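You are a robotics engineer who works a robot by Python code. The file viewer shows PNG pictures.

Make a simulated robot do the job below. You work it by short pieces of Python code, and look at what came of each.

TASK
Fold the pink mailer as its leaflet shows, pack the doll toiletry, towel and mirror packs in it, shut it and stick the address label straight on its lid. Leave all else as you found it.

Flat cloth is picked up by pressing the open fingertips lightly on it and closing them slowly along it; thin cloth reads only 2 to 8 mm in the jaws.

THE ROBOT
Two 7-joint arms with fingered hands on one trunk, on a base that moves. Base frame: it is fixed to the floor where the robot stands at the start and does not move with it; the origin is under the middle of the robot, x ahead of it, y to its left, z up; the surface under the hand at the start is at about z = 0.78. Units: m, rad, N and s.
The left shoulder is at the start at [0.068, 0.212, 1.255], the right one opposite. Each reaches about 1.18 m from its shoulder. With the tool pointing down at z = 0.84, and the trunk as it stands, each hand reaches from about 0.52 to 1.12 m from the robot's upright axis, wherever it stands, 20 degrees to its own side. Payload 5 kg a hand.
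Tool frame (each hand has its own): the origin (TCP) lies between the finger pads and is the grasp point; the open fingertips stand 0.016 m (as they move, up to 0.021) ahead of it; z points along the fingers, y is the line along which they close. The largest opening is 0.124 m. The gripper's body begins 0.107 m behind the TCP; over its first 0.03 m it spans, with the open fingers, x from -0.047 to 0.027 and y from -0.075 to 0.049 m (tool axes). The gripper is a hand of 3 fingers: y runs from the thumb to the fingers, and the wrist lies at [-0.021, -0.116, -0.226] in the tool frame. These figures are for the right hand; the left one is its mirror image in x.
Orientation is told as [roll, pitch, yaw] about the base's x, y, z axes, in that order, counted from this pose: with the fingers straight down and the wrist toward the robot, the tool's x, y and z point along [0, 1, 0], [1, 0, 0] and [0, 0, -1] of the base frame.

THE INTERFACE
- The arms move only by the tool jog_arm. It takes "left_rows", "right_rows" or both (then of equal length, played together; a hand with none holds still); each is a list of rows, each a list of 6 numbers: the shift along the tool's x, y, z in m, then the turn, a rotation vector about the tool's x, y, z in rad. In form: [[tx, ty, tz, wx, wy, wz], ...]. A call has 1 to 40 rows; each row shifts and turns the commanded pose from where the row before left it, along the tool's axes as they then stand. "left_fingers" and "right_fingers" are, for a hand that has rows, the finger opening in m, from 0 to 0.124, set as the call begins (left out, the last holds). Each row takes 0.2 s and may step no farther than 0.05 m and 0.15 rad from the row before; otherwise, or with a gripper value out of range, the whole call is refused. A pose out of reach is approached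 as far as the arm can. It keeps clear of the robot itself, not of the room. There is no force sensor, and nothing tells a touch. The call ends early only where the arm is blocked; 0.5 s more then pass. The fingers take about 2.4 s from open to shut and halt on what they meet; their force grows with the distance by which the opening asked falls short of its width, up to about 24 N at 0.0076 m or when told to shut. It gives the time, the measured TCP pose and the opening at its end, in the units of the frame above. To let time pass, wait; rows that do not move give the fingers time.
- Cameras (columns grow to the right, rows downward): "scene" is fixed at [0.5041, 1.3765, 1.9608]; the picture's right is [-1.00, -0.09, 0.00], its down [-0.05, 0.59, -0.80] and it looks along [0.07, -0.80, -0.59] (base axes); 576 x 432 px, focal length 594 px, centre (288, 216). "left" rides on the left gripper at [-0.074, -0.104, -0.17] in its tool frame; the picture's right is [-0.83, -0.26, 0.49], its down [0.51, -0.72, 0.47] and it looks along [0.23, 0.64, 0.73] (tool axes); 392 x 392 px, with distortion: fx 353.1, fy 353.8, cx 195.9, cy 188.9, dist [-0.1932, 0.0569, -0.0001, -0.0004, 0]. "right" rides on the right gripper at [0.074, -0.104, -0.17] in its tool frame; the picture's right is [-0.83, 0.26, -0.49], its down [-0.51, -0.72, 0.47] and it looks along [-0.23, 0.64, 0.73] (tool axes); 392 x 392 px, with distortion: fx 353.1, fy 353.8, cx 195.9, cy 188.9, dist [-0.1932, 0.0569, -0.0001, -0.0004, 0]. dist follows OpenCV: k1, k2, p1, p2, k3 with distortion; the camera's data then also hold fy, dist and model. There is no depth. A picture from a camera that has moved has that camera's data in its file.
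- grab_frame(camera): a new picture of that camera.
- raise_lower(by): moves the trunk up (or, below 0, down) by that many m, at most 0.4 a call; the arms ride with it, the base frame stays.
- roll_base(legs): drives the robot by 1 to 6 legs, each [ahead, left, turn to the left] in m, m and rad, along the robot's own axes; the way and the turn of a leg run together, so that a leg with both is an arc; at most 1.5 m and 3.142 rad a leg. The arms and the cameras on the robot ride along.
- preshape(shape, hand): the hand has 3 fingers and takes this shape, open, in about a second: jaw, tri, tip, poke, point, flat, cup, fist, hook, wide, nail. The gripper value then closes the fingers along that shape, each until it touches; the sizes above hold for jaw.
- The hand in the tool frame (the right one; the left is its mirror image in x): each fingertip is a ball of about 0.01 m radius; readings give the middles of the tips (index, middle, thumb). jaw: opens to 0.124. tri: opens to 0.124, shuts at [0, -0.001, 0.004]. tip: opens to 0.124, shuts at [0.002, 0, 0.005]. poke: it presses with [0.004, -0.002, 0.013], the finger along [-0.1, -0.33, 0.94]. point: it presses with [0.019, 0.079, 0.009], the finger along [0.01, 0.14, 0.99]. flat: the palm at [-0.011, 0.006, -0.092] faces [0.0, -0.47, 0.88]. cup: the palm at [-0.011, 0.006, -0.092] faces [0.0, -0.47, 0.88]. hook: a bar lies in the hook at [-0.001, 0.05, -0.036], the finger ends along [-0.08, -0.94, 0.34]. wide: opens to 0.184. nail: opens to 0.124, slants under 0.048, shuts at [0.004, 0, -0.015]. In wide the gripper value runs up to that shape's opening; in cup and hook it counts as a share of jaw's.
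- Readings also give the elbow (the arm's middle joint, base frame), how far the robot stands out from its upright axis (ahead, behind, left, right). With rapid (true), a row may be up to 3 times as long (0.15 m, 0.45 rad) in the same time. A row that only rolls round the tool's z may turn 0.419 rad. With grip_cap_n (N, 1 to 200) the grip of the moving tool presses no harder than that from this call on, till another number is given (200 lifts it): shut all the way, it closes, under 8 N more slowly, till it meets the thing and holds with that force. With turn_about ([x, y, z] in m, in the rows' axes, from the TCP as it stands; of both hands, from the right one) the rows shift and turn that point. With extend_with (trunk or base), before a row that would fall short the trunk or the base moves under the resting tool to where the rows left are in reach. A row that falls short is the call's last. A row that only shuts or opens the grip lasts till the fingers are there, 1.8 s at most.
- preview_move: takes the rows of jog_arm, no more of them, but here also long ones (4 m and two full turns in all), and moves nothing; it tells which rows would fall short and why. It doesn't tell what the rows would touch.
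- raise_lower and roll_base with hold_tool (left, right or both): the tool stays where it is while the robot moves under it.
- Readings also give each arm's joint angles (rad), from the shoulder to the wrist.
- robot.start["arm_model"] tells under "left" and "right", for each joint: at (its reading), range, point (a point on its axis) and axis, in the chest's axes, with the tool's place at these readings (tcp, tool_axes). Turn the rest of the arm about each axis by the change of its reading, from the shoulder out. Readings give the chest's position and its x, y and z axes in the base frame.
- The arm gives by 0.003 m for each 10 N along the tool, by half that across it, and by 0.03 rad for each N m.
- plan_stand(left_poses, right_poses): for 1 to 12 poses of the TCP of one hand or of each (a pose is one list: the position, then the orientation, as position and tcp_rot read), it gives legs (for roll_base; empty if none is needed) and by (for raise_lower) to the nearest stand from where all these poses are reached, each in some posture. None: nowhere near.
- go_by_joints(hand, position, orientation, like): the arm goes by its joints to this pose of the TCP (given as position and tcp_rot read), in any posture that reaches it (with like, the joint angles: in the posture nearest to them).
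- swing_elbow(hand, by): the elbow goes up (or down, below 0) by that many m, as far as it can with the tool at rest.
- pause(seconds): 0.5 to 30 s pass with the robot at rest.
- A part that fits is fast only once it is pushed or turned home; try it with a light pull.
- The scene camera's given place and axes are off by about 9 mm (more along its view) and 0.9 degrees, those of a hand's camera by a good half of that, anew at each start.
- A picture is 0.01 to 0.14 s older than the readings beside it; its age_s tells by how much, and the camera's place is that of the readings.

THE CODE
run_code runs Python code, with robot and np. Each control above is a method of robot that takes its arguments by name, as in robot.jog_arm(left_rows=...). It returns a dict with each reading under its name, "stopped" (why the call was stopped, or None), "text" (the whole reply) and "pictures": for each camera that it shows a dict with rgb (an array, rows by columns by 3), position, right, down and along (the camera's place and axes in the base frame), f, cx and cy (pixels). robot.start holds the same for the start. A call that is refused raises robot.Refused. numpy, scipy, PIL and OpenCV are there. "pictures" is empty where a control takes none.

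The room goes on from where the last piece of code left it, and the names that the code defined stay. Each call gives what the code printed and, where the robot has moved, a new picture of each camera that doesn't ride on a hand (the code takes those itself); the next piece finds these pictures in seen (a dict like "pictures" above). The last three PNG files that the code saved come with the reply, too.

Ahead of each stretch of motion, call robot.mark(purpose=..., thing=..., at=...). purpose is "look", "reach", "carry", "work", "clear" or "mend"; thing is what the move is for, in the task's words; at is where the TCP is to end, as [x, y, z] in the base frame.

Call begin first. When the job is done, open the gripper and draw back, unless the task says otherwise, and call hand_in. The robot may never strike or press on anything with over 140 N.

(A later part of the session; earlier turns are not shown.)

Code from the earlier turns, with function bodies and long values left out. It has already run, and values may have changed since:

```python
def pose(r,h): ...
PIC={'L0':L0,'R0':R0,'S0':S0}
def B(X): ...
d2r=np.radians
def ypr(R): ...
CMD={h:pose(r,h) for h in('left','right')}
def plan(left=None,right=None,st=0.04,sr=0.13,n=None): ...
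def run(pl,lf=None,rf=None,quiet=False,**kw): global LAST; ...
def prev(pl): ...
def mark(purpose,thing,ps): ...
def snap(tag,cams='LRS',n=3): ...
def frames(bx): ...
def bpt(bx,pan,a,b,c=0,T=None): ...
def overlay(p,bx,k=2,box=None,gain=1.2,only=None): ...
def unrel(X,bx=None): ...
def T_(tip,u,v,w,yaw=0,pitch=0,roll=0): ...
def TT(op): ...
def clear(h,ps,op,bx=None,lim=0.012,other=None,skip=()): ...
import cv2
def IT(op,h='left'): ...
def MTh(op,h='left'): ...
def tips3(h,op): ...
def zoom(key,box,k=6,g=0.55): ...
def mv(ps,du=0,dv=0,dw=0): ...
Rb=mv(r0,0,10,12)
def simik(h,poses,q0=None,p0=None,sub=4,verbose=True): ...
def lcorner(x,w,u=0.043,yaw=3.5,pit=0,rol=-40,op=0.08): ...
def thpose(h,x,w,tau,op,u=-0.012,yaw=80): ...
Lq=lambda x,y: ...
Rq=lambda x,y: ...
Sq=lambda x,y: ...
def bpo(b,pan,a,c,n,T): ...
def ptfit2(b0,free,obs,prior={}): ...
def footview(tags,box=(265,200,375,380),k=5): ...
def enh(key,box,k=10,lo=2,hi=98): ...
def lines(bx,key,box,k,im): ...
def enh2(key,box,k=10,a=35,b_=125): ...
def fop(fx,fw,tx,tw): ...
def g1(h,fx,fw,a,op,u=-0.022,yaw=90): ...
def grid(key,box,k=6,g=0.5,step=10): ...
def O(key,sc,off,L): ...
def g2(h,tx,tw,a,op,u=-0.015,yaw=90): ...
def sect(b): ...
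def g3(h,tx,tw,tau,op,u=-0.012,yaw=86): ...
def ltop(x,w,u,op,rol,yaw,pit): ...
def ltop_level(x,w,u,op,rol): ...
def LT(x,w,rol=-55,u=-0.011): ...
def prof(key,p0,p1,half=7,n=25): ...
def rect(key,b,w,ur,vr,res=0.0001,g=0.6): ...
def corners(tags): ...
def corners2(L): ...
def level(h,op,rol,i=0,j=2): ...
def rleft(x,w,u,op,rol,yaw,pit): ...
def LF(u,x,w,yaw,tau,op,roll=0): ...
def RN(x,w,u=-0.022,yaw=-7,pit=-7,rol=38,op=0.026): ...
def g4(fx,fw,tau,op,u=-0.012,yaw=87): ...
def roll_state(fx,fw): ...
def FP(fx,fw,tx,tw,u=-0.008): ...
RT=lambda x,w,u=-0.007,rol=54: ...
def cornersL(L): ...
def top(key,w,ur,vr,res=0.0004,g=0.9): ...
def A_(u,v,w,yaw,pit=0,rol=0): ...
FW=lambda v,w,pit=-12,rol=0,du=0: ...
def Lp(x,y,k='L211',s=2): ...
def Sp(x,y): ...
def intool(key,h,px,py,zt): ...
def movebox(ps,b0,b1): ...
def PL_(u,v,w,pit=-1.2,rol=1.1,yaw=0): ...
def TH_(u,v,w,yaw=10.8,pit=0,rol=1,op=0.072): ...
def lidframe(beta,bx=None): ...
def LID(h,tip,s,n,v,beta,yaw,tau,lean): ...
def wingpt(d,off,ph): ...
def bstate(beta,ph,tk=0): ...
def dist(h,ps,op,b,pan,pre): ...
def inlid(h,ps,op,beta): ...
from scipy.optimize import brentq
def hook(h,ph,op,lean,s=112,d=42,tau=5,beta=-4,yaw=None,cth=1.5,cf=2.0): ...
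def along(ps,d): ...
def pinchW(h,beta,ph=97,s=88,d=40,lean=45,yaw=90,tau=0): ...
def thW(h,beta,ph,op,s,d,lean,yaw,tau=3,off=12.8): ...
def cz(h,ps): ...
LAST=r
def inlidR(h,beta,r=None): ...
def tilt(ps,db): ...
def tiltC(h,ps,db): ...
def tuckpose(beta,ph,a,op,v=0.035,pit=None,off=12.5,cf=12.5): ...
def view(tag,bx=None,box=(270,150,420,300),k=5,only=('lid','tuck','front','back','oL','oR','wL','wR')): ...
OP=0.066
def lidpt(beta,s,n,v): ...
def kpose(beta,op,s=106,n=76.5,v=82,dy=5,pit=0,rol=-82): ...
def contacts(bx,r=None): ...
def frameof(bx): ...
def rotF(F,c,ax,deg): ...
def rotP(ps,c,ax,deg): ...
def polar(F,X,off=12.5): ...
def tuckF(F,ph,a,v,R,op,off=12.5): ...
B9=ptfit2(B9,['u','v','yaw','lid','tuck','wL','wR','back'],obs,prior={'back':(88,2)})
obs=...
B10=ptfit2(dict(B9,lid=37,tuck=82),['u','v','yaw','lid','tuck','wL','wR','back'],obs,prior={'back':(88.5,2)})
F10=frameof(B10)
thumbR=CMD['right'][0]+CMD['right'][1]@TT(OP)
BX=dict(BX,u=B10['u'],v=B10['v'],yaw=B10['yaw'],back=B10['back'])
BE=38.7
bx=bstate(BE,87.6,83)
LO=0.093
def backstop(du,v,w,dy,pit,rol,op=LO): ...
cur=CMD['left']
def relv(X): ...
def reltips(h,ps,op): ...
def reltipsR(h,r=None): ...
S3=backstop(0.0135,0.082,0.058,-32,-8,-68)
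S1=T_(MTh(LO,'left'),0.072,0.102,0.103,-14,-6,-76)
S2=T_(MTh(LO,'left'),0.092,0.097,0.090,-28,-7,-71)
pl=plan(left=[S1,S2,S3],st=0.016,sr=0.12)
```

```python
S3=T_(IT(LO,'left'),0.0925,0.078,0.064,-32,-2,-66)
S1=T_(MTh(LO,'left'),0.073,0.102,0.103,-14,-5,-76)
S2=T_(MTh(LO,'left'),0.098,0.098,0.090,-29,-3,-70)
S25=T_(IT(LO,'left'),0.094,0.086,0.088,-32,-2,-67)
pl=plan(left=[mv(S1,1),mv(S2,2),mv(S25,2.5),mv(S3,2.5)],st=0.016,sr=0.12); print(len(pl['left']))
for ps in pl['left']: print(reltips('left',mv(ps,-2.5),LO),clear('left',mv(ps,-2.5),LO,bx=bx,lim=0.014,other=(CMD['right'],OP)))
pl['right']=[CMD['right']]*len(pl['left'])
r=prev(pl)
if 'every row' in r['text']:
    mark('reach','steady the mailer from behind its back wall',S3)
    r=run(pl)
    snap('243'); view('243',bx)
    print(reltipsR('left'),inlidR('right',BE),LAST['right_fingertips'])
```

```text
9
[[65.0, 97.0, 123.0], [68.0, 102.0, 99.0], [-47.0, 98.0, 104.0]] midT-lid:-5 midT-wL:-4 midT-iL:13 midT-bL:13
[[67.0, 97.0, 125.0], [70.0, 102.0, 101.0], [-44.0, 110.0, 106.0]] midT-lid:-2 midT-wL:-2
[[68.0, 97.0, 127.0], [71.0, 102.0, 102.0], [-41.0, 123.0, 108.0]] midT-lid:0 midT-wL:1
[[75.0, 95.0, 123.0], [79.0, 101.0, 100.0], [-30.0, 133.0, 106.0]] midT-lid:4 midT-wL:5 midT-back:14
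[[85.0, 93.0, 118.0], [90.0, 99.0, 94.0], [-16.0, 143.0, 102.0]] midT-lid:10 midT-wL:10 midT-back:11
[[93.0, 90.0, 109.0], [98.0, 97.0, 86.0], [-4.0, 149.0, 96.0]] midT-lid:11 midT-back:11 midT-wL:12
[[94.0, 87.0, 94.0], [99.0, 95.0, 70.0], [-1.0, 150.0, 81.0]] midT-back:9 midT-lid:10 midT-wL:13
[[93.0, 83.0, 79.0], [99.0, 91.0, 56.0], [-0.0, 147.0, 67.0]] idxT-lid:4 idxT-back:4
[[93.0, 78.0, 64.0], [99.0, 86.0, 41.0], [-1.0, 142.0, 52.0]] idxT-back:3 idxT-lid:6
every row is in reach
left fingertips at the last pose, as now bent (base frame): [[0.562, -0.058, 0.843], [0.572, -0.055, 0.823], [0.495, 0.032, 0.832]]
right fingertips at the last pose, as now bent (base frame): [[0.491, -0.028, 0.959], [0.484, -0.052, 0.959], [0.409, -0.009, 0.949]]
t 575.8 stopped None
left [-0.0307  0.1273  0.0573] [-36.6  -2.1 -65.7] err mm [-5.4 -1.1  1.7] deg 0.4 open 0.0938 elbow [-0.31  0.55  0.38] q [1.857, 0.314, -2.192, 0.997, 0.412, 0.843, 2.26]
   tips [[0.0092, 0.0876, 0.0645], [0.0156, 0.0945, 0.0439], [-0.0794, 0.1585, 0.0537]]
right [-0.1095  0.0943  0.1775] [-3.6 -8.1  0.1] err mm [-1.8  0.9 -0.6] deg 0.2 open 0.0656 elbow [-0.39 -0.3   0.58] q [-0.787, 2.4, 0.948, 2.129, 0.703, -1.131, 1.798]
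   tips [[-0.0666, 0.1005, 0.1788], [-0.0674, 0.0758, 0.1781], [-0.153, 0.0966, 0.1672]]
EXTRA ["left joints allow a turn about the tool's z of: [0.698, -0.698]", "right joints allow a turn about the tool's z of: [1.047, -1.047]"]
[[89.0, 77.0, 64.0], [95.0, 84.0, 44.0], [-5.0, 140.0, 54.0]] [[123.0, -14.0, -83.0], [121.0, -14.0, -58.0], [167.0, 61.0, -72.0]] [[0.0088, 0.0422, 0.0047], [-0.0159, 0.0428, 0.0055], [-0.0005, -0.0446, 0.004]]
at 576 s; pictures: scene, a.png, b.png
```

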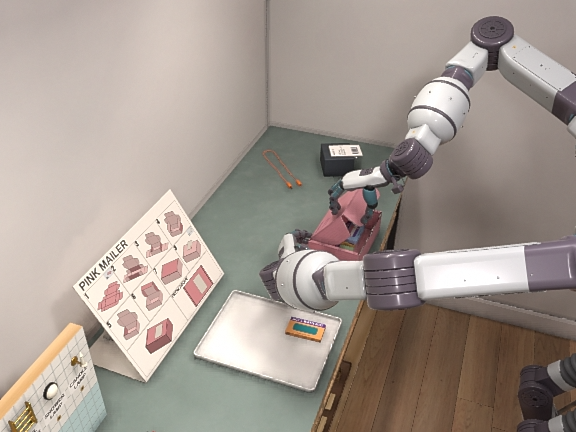

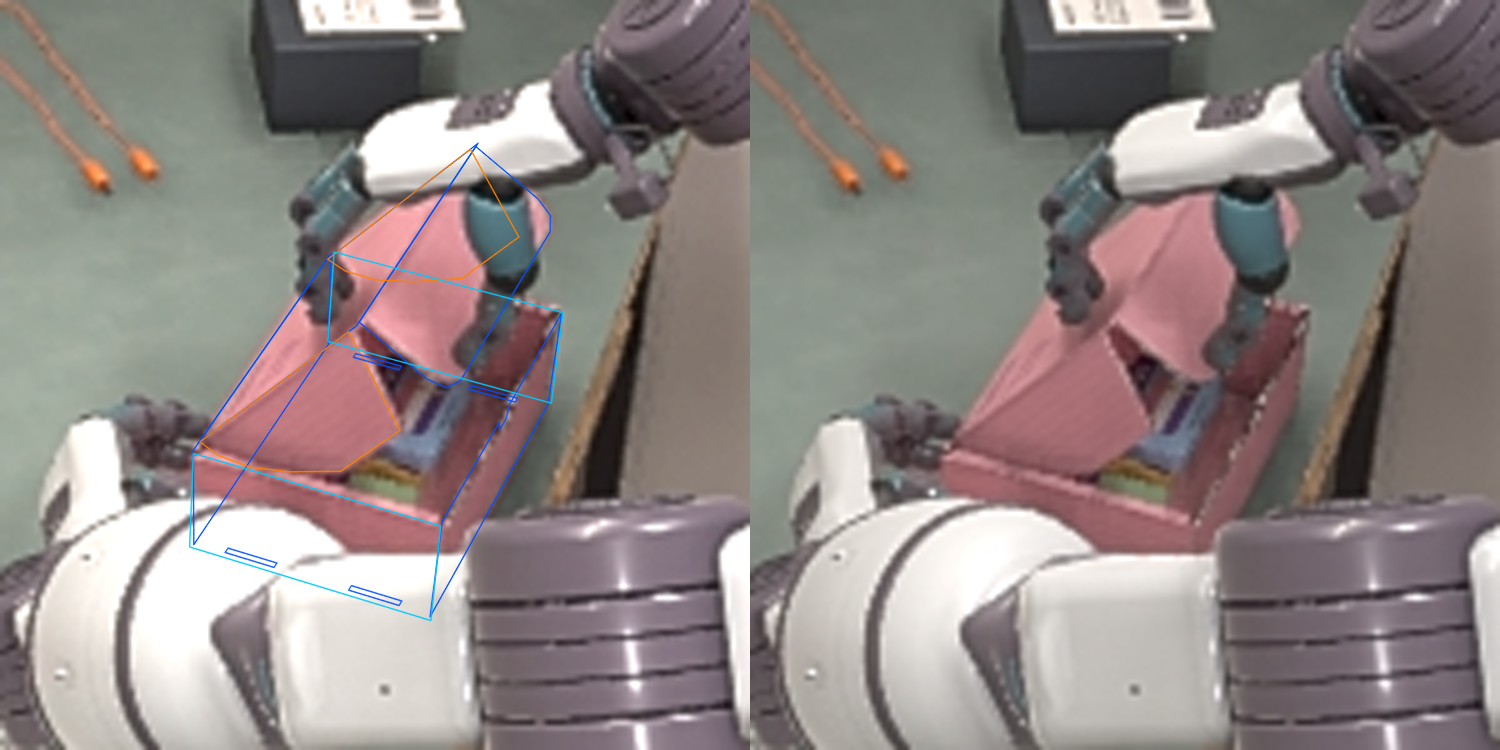

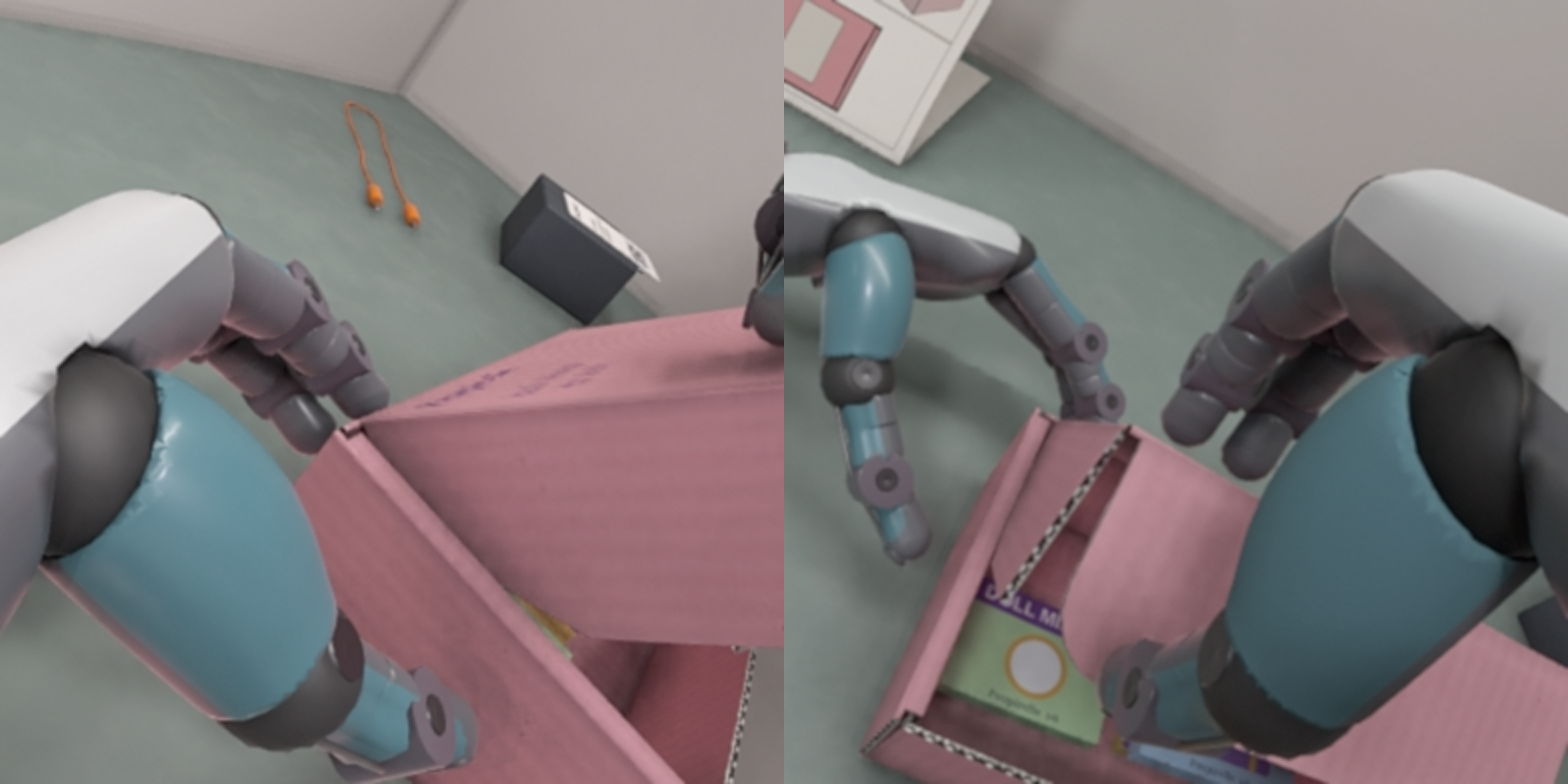

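```python
BX=dict(BX,u=BX['u']-0.001)
seq=[(41,84,56),(44,89,50),(49,97,44),(55,105,41)]
CL=[]
for be,ph,a in seq:
    ps,pit=tuckpose(be,ph,a,OP,v=0.071,cf=12); CL.append(mv(ps,1.5)); print(be,ph,a,round(pit,1),inlid('right',ps,OP,be),clear('right',ps,OP,bx=bstate(be,88,ph),lim=0.016,other=(pose(LAST,'left'),LO)))
pl=plan(right=CL,st=0.009,sr=0.05); pl['left']=[CMD['left']]*len(pl['right']); print(len(pl['right']))
r=prev(pl)
if 'every row' in r['text']:
    mark('work','shut the mailer lid with its tuck inside the front wall',tuckpose(70,104,38,OP,v=0.071)[0])
    r=run(pl)
    snap('244'); view('244',bstate(55,88,105))
    print(reltipsR('left'),inlidR('right',55),LAST['right_fingertips'])
```

```text
41 84 56 -1.9 [[112.0, -12.0, -80.0], [112.0, -12.0, -55.0], [167.0, 54.0, -71.0]] midT-lid:1 thT-tuck:1
44 89 50 -0.4 [[102.0, -12.0, -80.0], [102.0, -12.0, -55.0], [162.0, 50.0, -71.0]] midT-lid:1 thT-tuck:1
49 97 44 -1.2 [[91.0, -12.0, -80.0], [91.0, -12.0, -55.0], [156.0, 45.0, -71.0]] midT-lid:1 thT-tuck:1
55 105 41 -5.1 [[83.0, -12.0, -80.0], [83.0, -12.0, -55.0], [150.0, 43.0, -71.0]] idxT-lid:1 thT-tuck:1
7
every row is in reach
left fingertips at the last pose, as now bent (base frame): [[0.562, -0.058, 0.843], [0.57, -0.053, 0.822], [0.494, 0.033, 0.832]]
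right fingertips at the last pose, as now bent (base frame): [[0.492, -0.031, 0.911], [0.485, -0.055, 0.911], [0.409, -0.011, 0.904]]
t 577.7 stopped None
right [-0.106   0.0923  0.135 ] [-4.9 -5.8  0.1] err mm [-0.6  0.7  2.1] deg 0.7 open 0.0664 elbow [-0.37 -0.29  0.56] q [-0.864, 2.424, 0.939, 2.073, 0.686, -1.11, 1.817]
   tips [[-0.0648, 0.0989, 0.1341], [-0.0648, 0.0725, 0.1358], [-0.1508, 0.0958, 0.1261]]
left [-0.031   0.1273  0.0574] [-36.5  -2.  -65.6] err mm [-5.7 -1.   1.8] deg 0.5 open 0.0939 elbow [-0.31  0.55  0.38] q [1.854, 0.312, -2.192, 0.993, 0.414, 0.843, 2.258]
   tips [[0.009, 0.0877, 0.0645], [0.0153, 0.0946, 0.0439], [-0.0798, 0.1584, 0.0539]]
EXTRA ["left joints allow a turn about the tool's z of: [0.698, -0.698]", "right joints allow a turn about the tool's z of: [0.873, -1.047]"]
[[90.0, 77.0, 64.0], [96.0, 84.0, 44.0], [-4.0, 140.0, 54.0]] [[86.0, -13.0, -82.0], [85.0, -15.0, -55.0], [151.0, 43.0, -71.0]] [[0.0101, 0.0401, 0.005], [-0.0162, 0.0426, 0.0035], [-0.0003, -0.0457, 0.0043]]
at 578 s; pictures: scene, a.png, b.png
```

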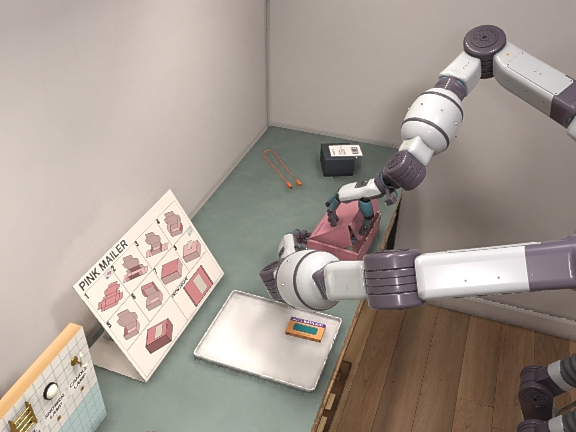

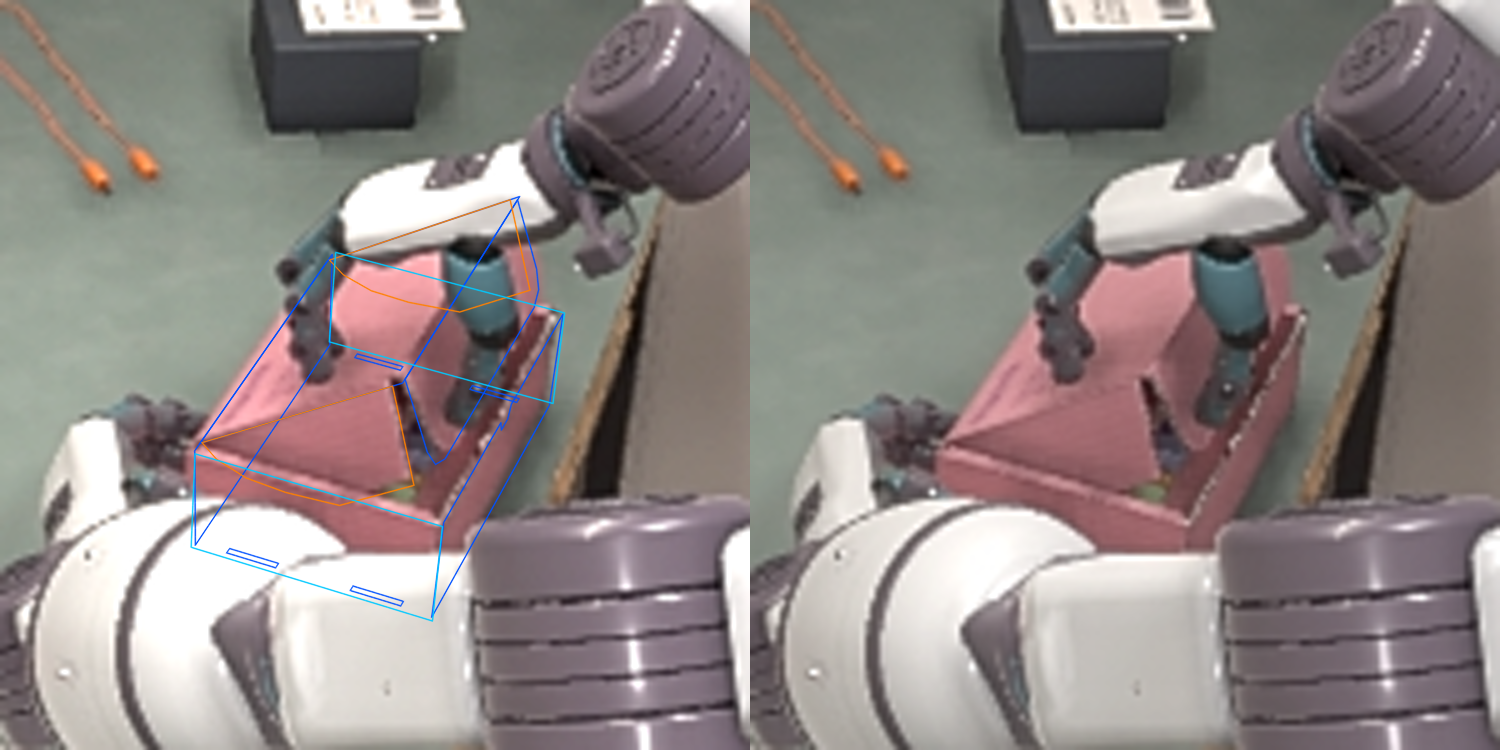

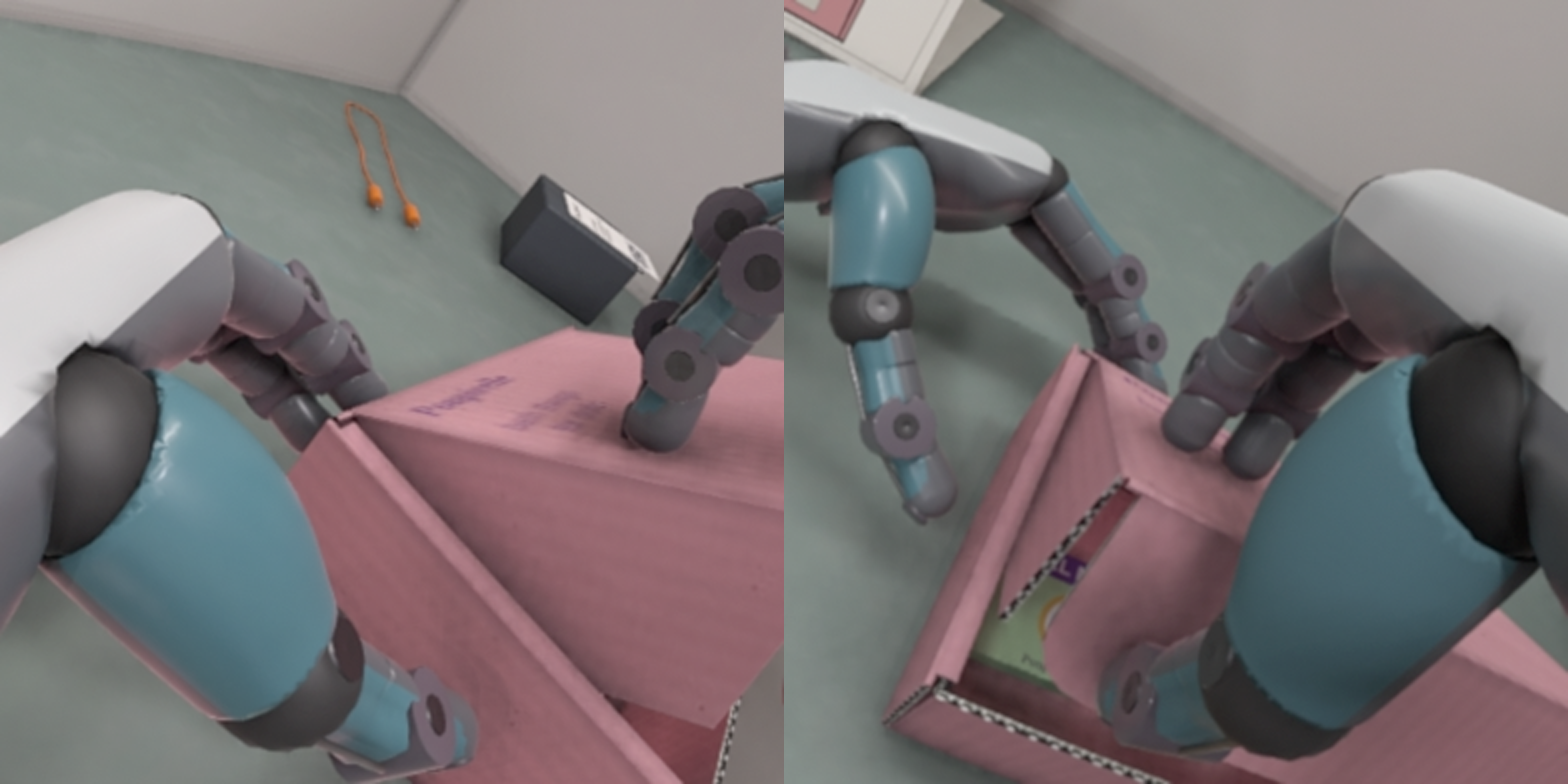

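```python
cv2.imwrite('a.png',cv2.cvtColor(zoom('S244',(300,190,400,265),13,0.9),cv2.COLOR_RGB2BGR))
cv2.imwrite('b.png',cv2.cvtColor(zoom('L244',(100,132,392,392),4,0.7),cv2.COLOR_RGB2BGR))
cv2.imwrite('c.png',cv2.cvtColor(zoom('R244',(0,152,392,392),4,0.7),cv2.COLOR_RGB2BGR))
```

```text
at 578 s; pictures: a.png, b.png, c.png
```

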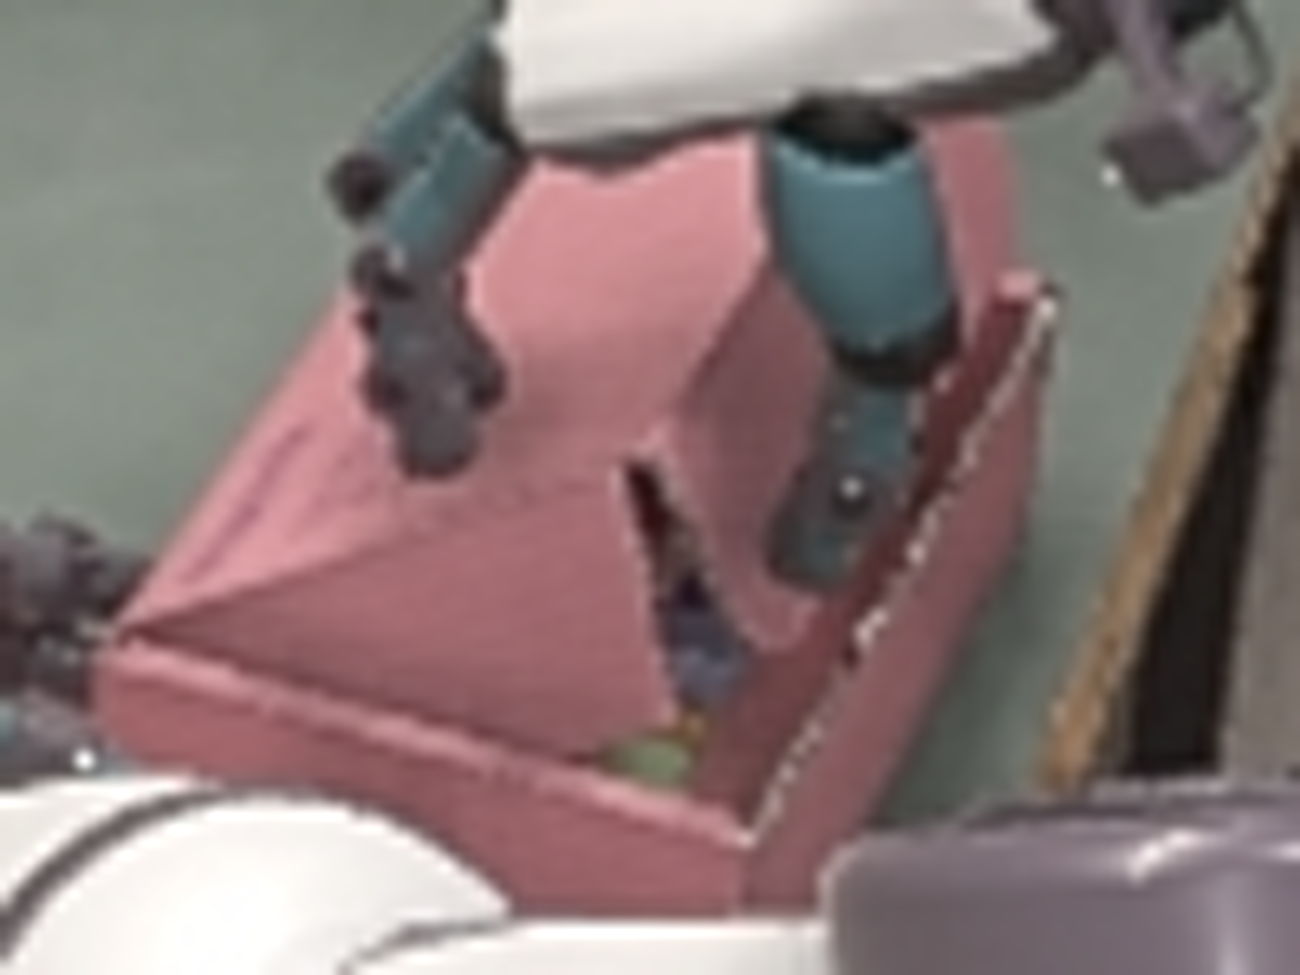

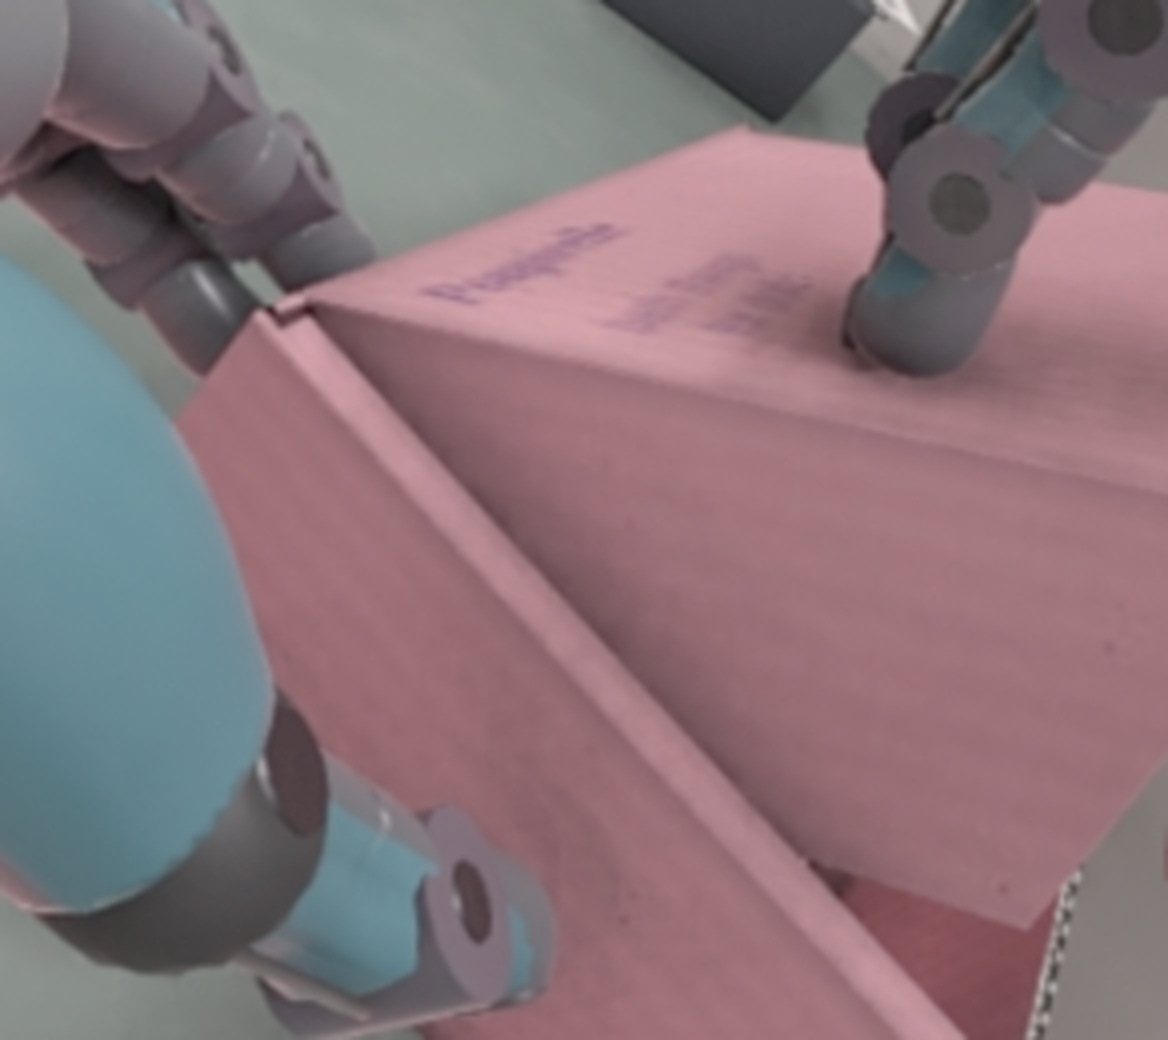

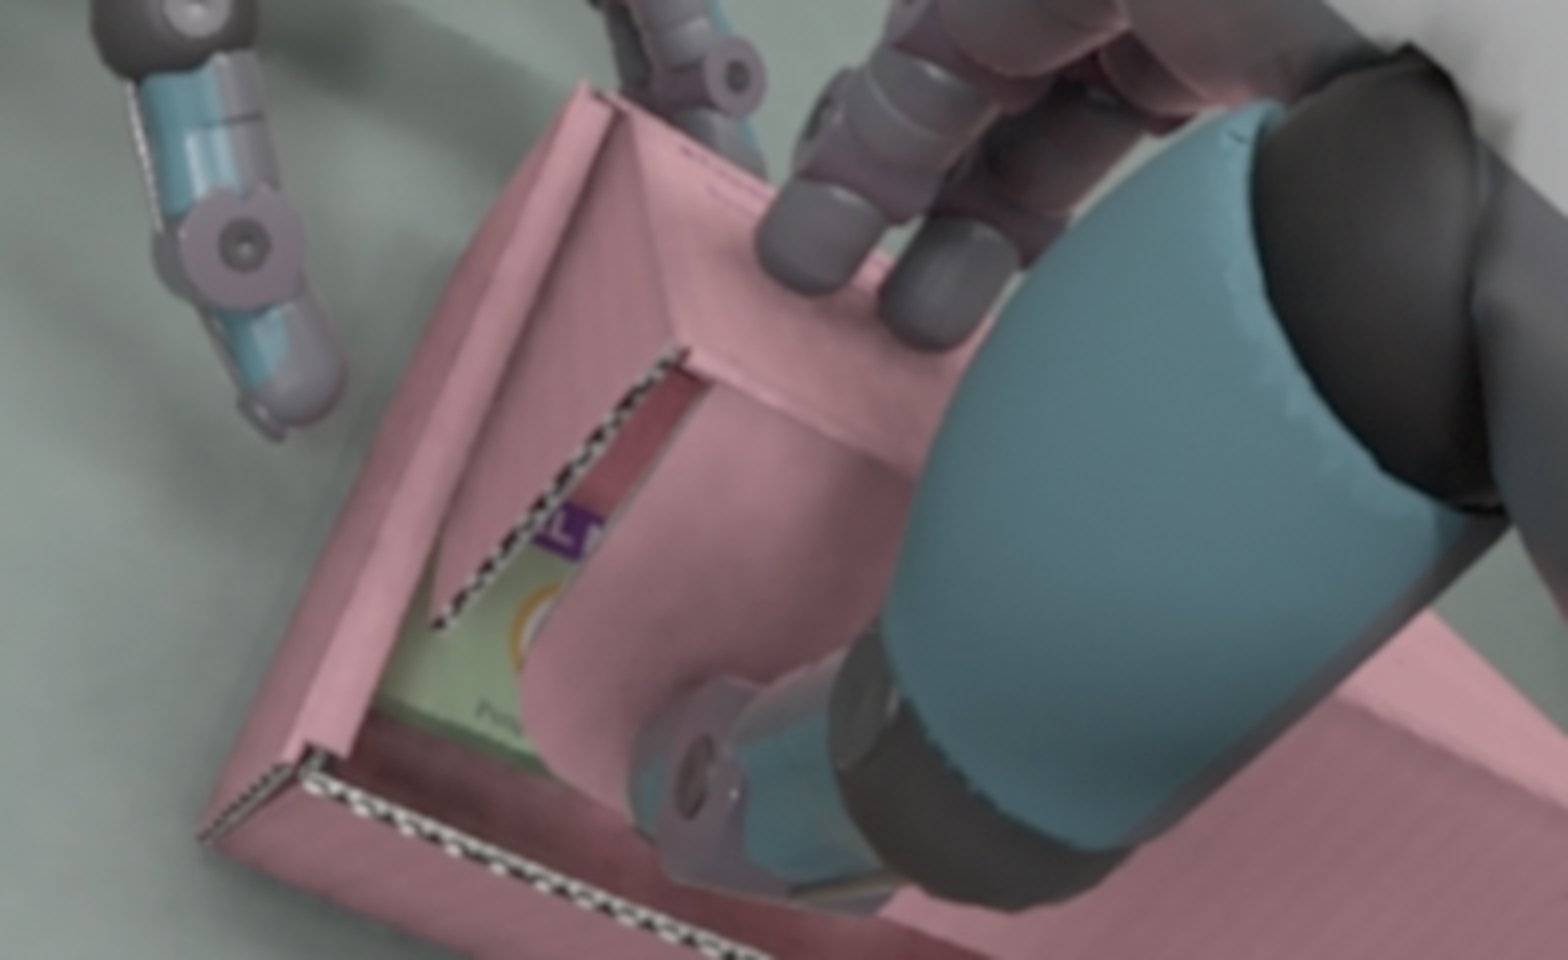

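```python
obs=O('S244',13,(0,0,300,190),[('oL',0.0775,0.1885,-0.001,95,668),('oL',-0.0775,0.1885,-0.001,742,855),('oR',-0.0775,-0.1885,0,1055,290),('tuck',0.359,0.096,0,762,648),('lid',0.297,0.105,0,640,455),('wL',0.2683,0.1685,0,677,722),('oR',-0.0775,-0.116,0,1028,525)])
obs+=O('L244',4,(0,0,100,132),[('oL',0.0775,0.1885,-0.001,257,312),('wL',0.2683,0.1685,0,1028,930),('lid',0.1485,-0.105,-0.001,740,128),('lid',0.1485,0.105,-0.001,308,298),('wL',0.2146,0.1685,0,808,860)])
obs+=O('R244',4,(0,0,0,152),[('oL',0.0775,0.1885,-0.001,583,82),('oL',-0.0775,0.1885,-0.001,283,762),('oL',-0.0775,0.116,-0.001,196,832),('lid',0.297,0.105,-0.001,690,350),('tuck',0.297,0.101,-0.001,716,380),('wL',0.2683,0.1685,0,436,630),('tuck',0.347,0.101,-0.001,527,655),('tuck',0.359,0.096,-0.001,523,728),('tuck',0.364,0.083,-0.001,568,785),('front',-0.1495,0.113,0,305,782)])
B11=ptfit2(dict(B10,lid=55,tuck=98),['u','v','yaw','lid','tuck','wL','back','front','pitch','w'],obs,prior={'back':(88.5,2),'front':(89,2),'pitch':(0,1),'w':(0,0.001)})
contacts(B11); F11=frameof(B11); print('beta',np.degrees(np.arccos(F11[1][2])),'hinge',B(F11[0]))
thumbR=CMD['right'][0]+CMD['right'][1]@TT(OP); print(polar(F11,thumbR))
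T=frames(B11); tip=bpt(B11,'tuck',0.364,0,T=T); ft=bpt(B11,'front',-0.1495,0.05,T=T); hg=bpt(B11,'lid',0.1485,0,T=T)
ev=T['base'][0][:,1]; rad=lambda X:np.linalg.norm(np.cross(X-hg,ev))*1000
print('tip radius',rad(tip),'front top radius',rad(ft))
cv2.imwrite('a.png',cv2.cvtColor(overlay(PIC['R244'],B11,4,box=(0,152,392,392),only=('lid','tuck','wL','oL','front')),cv2.COLOR_RGB2BGR))
```

```text
{'u': np.float64(-0.0803), 'v': np.float64(0.0181), 'yaw': np.float64(-3.8695), 'lid': np.float64(52.3441), 'tuck': np.float64(100.5485), 'wL': np.float64(87.2232), 'back': np.float64(90.4386), 'front': np.float64(87.1977), 'pitch': np.float64(-0.6054), 'w': np.float64(-0.0014)} [[0.6, -0.1], [0.5, -0.0], [-0.2, 0.5], [0.0, 1.9], [0.8, 0.7], [0.8, 0.8], [-0.6, 0.4], [1.0, 0.5], [2.5, -0.8], [-1.8, 0.2], [1.5, 0.5], [-35.2, -13.2], [0.7, -0.7], [1.4, -0.4], [0.4, 1.1], [0.0, -0.1], [-0.3, -0.9], [-1.8, 0.3], [-3.2, 0.1], [-4.2, -0.3], [1.1, -0.0], [0.4, -0.0]]
left lid (s,v,n) [[-14.0, 76.0, 2.0], [-31.0, 83.0, 15.0], [55.0, 140.0, 66.0]]
right lid (s,v,n) [[88.0, 82.0, -9.0], [87.0, 56.0, -12.0], [152.0, 73.0, 48.0]]
right tuck (s,v,n) [[2.0, 82.0, 62.0], [-1.0, 56.0, 62.0], [47.0, 73.0, -12.0]]
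beta 53.388248773354256 hinge [-0.0058  0.0129  0.0741]
(np.float64(104.7), np.float64(45.2), np.float64(72.6))
tip radius 151.32211624952433 front top radius 155.04110746010912
at 578 s; pictures: a.png
```

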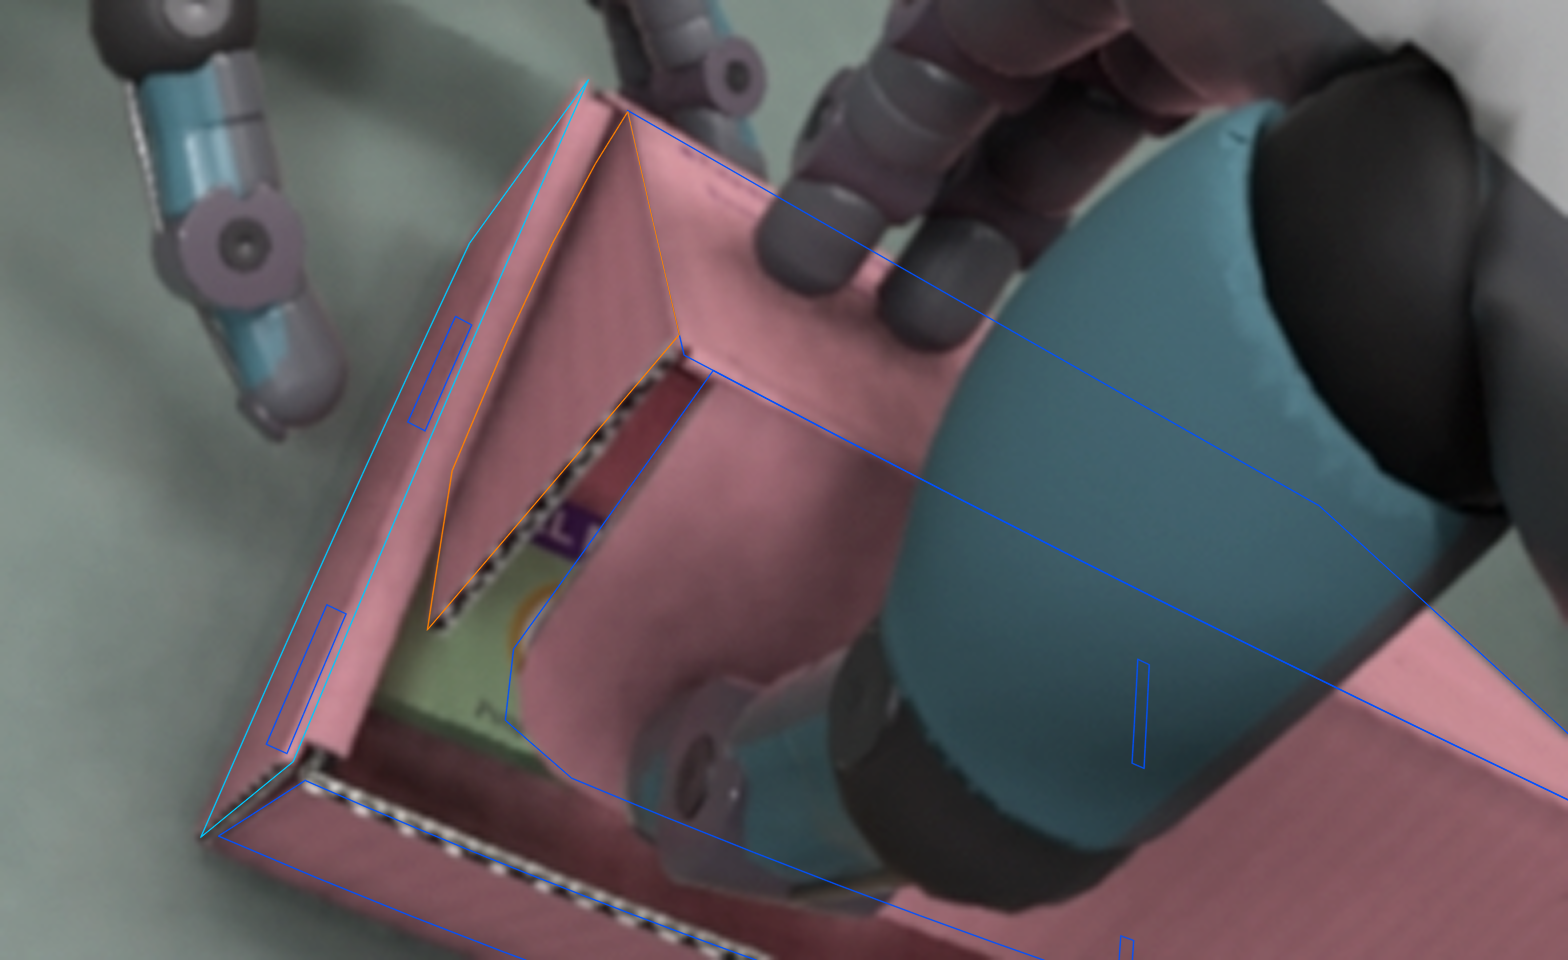

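```python
be0=np.degrees(np.arccos(F11[1][2]))
def Fat(F,be): 
    b0=np.degrees(np.arccos(F[1][2])); return rotF(F,F[0],F[3],-(be-b0))
def corner(F,be,ph,a,op,v=72,cf=10.5,yaw=None):
    G=Fat(F,be); yaw=yaw if yaw is not None else B11['yaw']
    mk=lambda pp: tuckF(G,ph,a,v,Rb(yaw,pp,0),op)
    def f(pp): q=mk(pp); return -((q[0]+tips3('right',op)[:2]@q[1].T-G[0])@G[2]).max()*1000-cf
    pit=brentq(f,-50,40); return mk(pit),pit
print(np.degrees(np.arccos(Fat(F11,60)[1][2])))
q=CMD['right']; print('cmd fingers n',((q[0]+tips3('right',OP)[:2]@q[1].T-F11[0])@F11[2]*1000).round(1))
CL=[]
for be,ph,a in [(56,109,44.5),(60,111.5,44),(64,111.5,43),(67.5,110.5,42)]:
    ps,pit=corner(F11,be,ph,a,OP,cf=8.5); CL.append(ps)
    print(be,ph,a,round(pit,1),clear('right',ps,OP,bx=dict(B11,lid=B11['lid']+be-be0,tuck=ph),lim=0.016))
pl=plan(right=CL,st=0.008,sr=0.05); pl['left']=[CMD['left']]*len(pl['right']); print(len(pl['right']))
r=prev(pl)
if 'every row' in r['text']:
    r=run(pl)
    snap('245'); view('245',dict(B11,lid=B11['lid']+67.5-be0,tuck=107))
    print(LAST['right_fingertips'])
```

```text
59.99997431860432
cmd fingers n [-9.9 -9.7]
56 109 44.5 -6.0 idxT-lid:-3 thT-tuck:1 idxT-wL:14
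60 111.5 44 -9.4 idxT-lid:-3 thT-tuck:1 idxT-wL:14
64 111.5 43 -12.6 idxT-lid:-3 thT-tuck:1 thT-front:13 idxT-wL:14
67.5 110.5 42 -15.4 idxT-lid:-3 thT-tuck:1 thT-front:5 idxT-wL:14
5
every row is in reach
left fingertips at the last pose, as now bent (base frame): [[0.562, -0.058, 0.843], [0.57, -0.053, 0.822], [0.494, 0.033, 0.832]]
right fingertips at the last pose, as now bent (base frame): [[0.485, -0.028, 0.89], [0.48, -0.052, 0.892], [0.404, -0.01, 0.868]]
t 579.2 stopped None
right [-0.1117  0.0925  0.1079] [ -4.2 -16.    0.1] err mm [-0.9  0.4  3.4] deg 0.7 open 0.067 elbow [-0.37 -0.29  0.52] q [-0.96, 2.424, 0.913, 2.131, 0.361, -1.223, 1.984]
   tips [[-0.0712, 0.0997, 0.1142], [-0.0711, 0.0733, 0.1163], [-0.1543, 0.0954, 0.0911]]
left [-0.0309  0.1273  0.0575] [-36.4  -2.1 -65.7] err mm [-5.6 -1.1  1.9] deg 0.5 open 0.0947 elbow [-0.31  0.55  0.38] q [1.854, 0.314, -2.192, 0.995, 0.414, 0.843, 2.258]
   tips [[0.0095, 0.0872, 0.0648], [0.0155, 0.0946, 0.0441], [-0.0797, 0.1583, 0.0539]]
EXTRA ["left joints allow a turn about the tool's z of: [0.698, -0.698]", "right joints allow a turn about the tool's z of: [0.873, -3.142]"]
[[0.0101, 0.0401, 0.005], [-0.0162, 0.0426, 0.0035], [-0.0003, -0.0457, 0.0043]]
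at 579 s; pictures: scene, a.png, b.png
```

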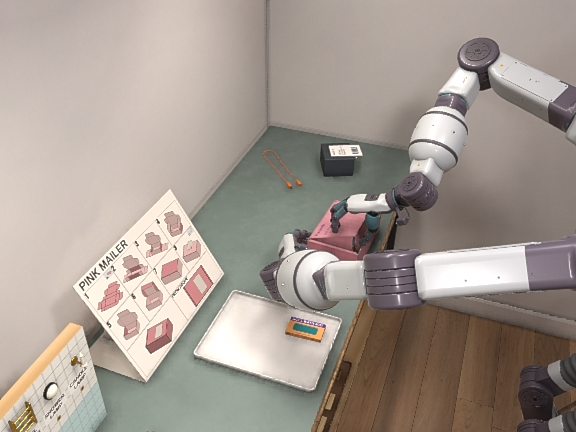

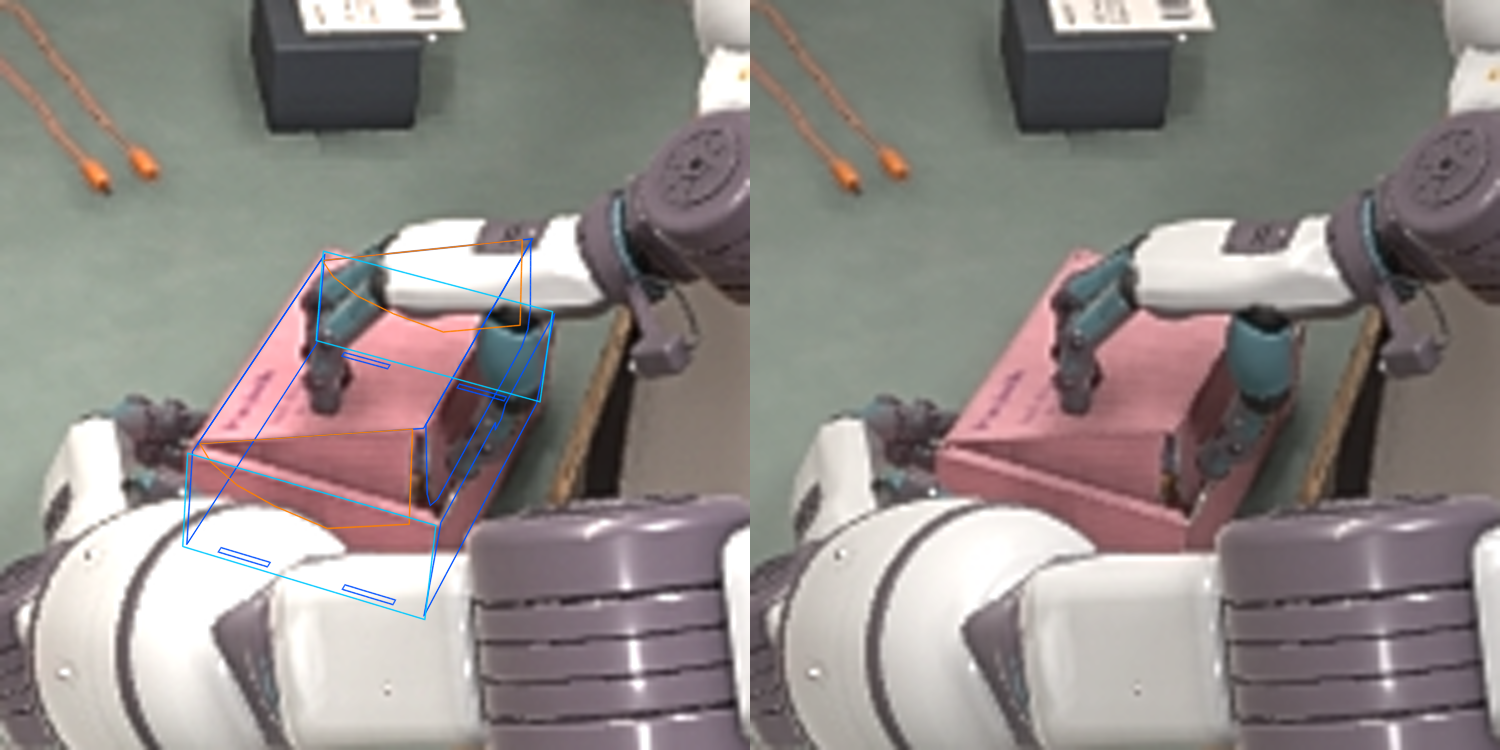

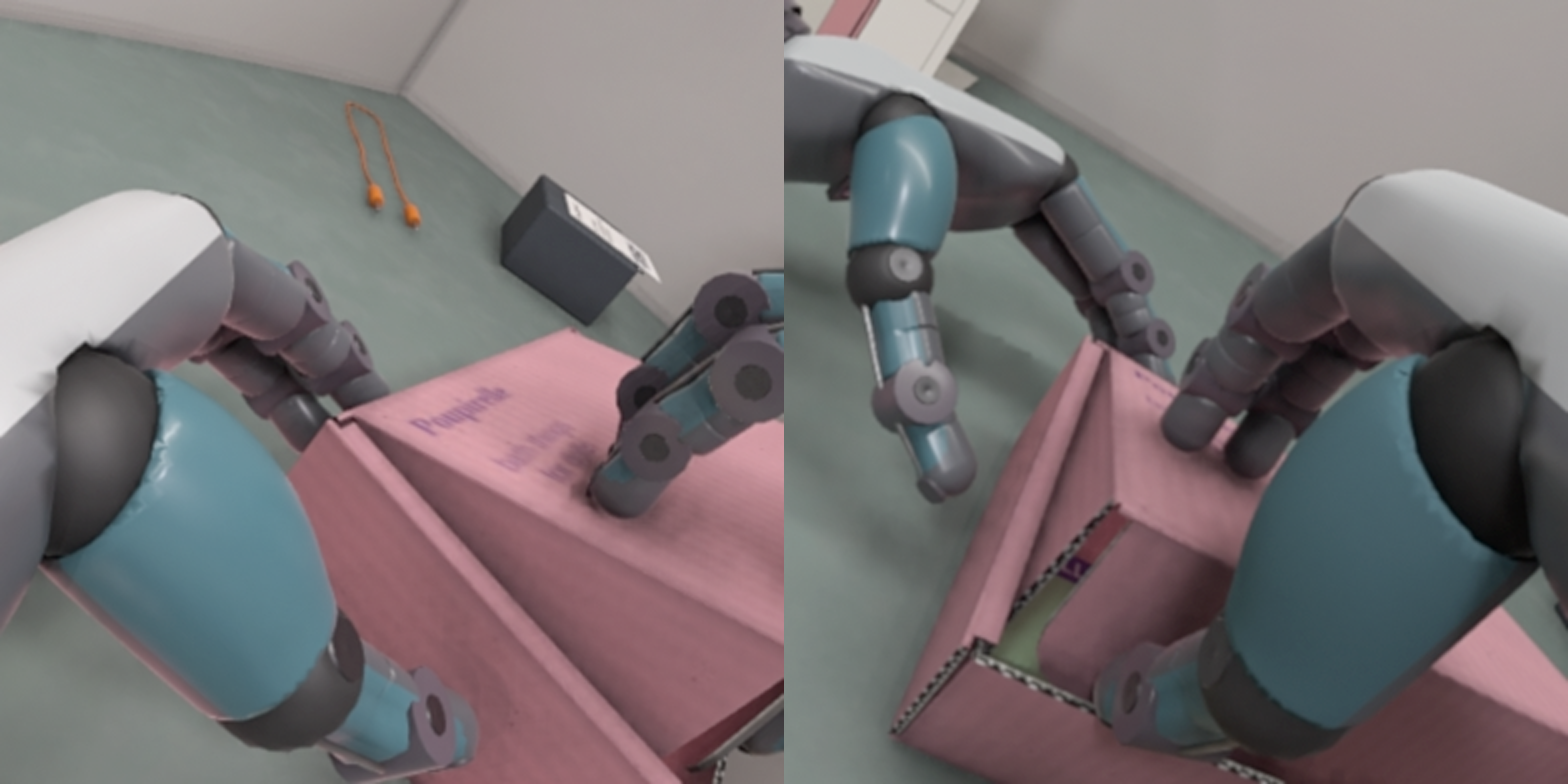

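```python
cv2.imwrite('a.png',cv2.cvtColor(zoom('S245',(300,190,400,265),13,0.9),cv2.COLOR_RGB2BGR))
cv2.imwrite('c.png',cv2.cvtColor(zoom('R245',(30,220,392,392),4,0.6),cv2.COLOR_RGB2BGR))
cv2.imwrite('b.png',cv2.cvtColor(zoom('L245',(260,280,392,392),8,0.6),cv2.COLOR_RGB2BGR))
contacts(dict(B11,lid=B11['lid']+67.5-be0,tuck=107))
```

```text
left lid (s,v,n) [[-13.0, 75.0, 5.0], [-26.0, 83.0, 22.0], [69.0, 140.0, 51.0]]
right lid (s,v,n) [[81.0, 82.0, -10.0], [80.0, 56.0, -12.0], [149.0, 72.0, 43.0]]
right tuck (s,v,n) [[10.0, 82.0, 67.0], [8.0, 56.0, 69.0], [41.0, 72.0, -13.0]]
at 579 s; pictures: a.png, c.png, b.png
```

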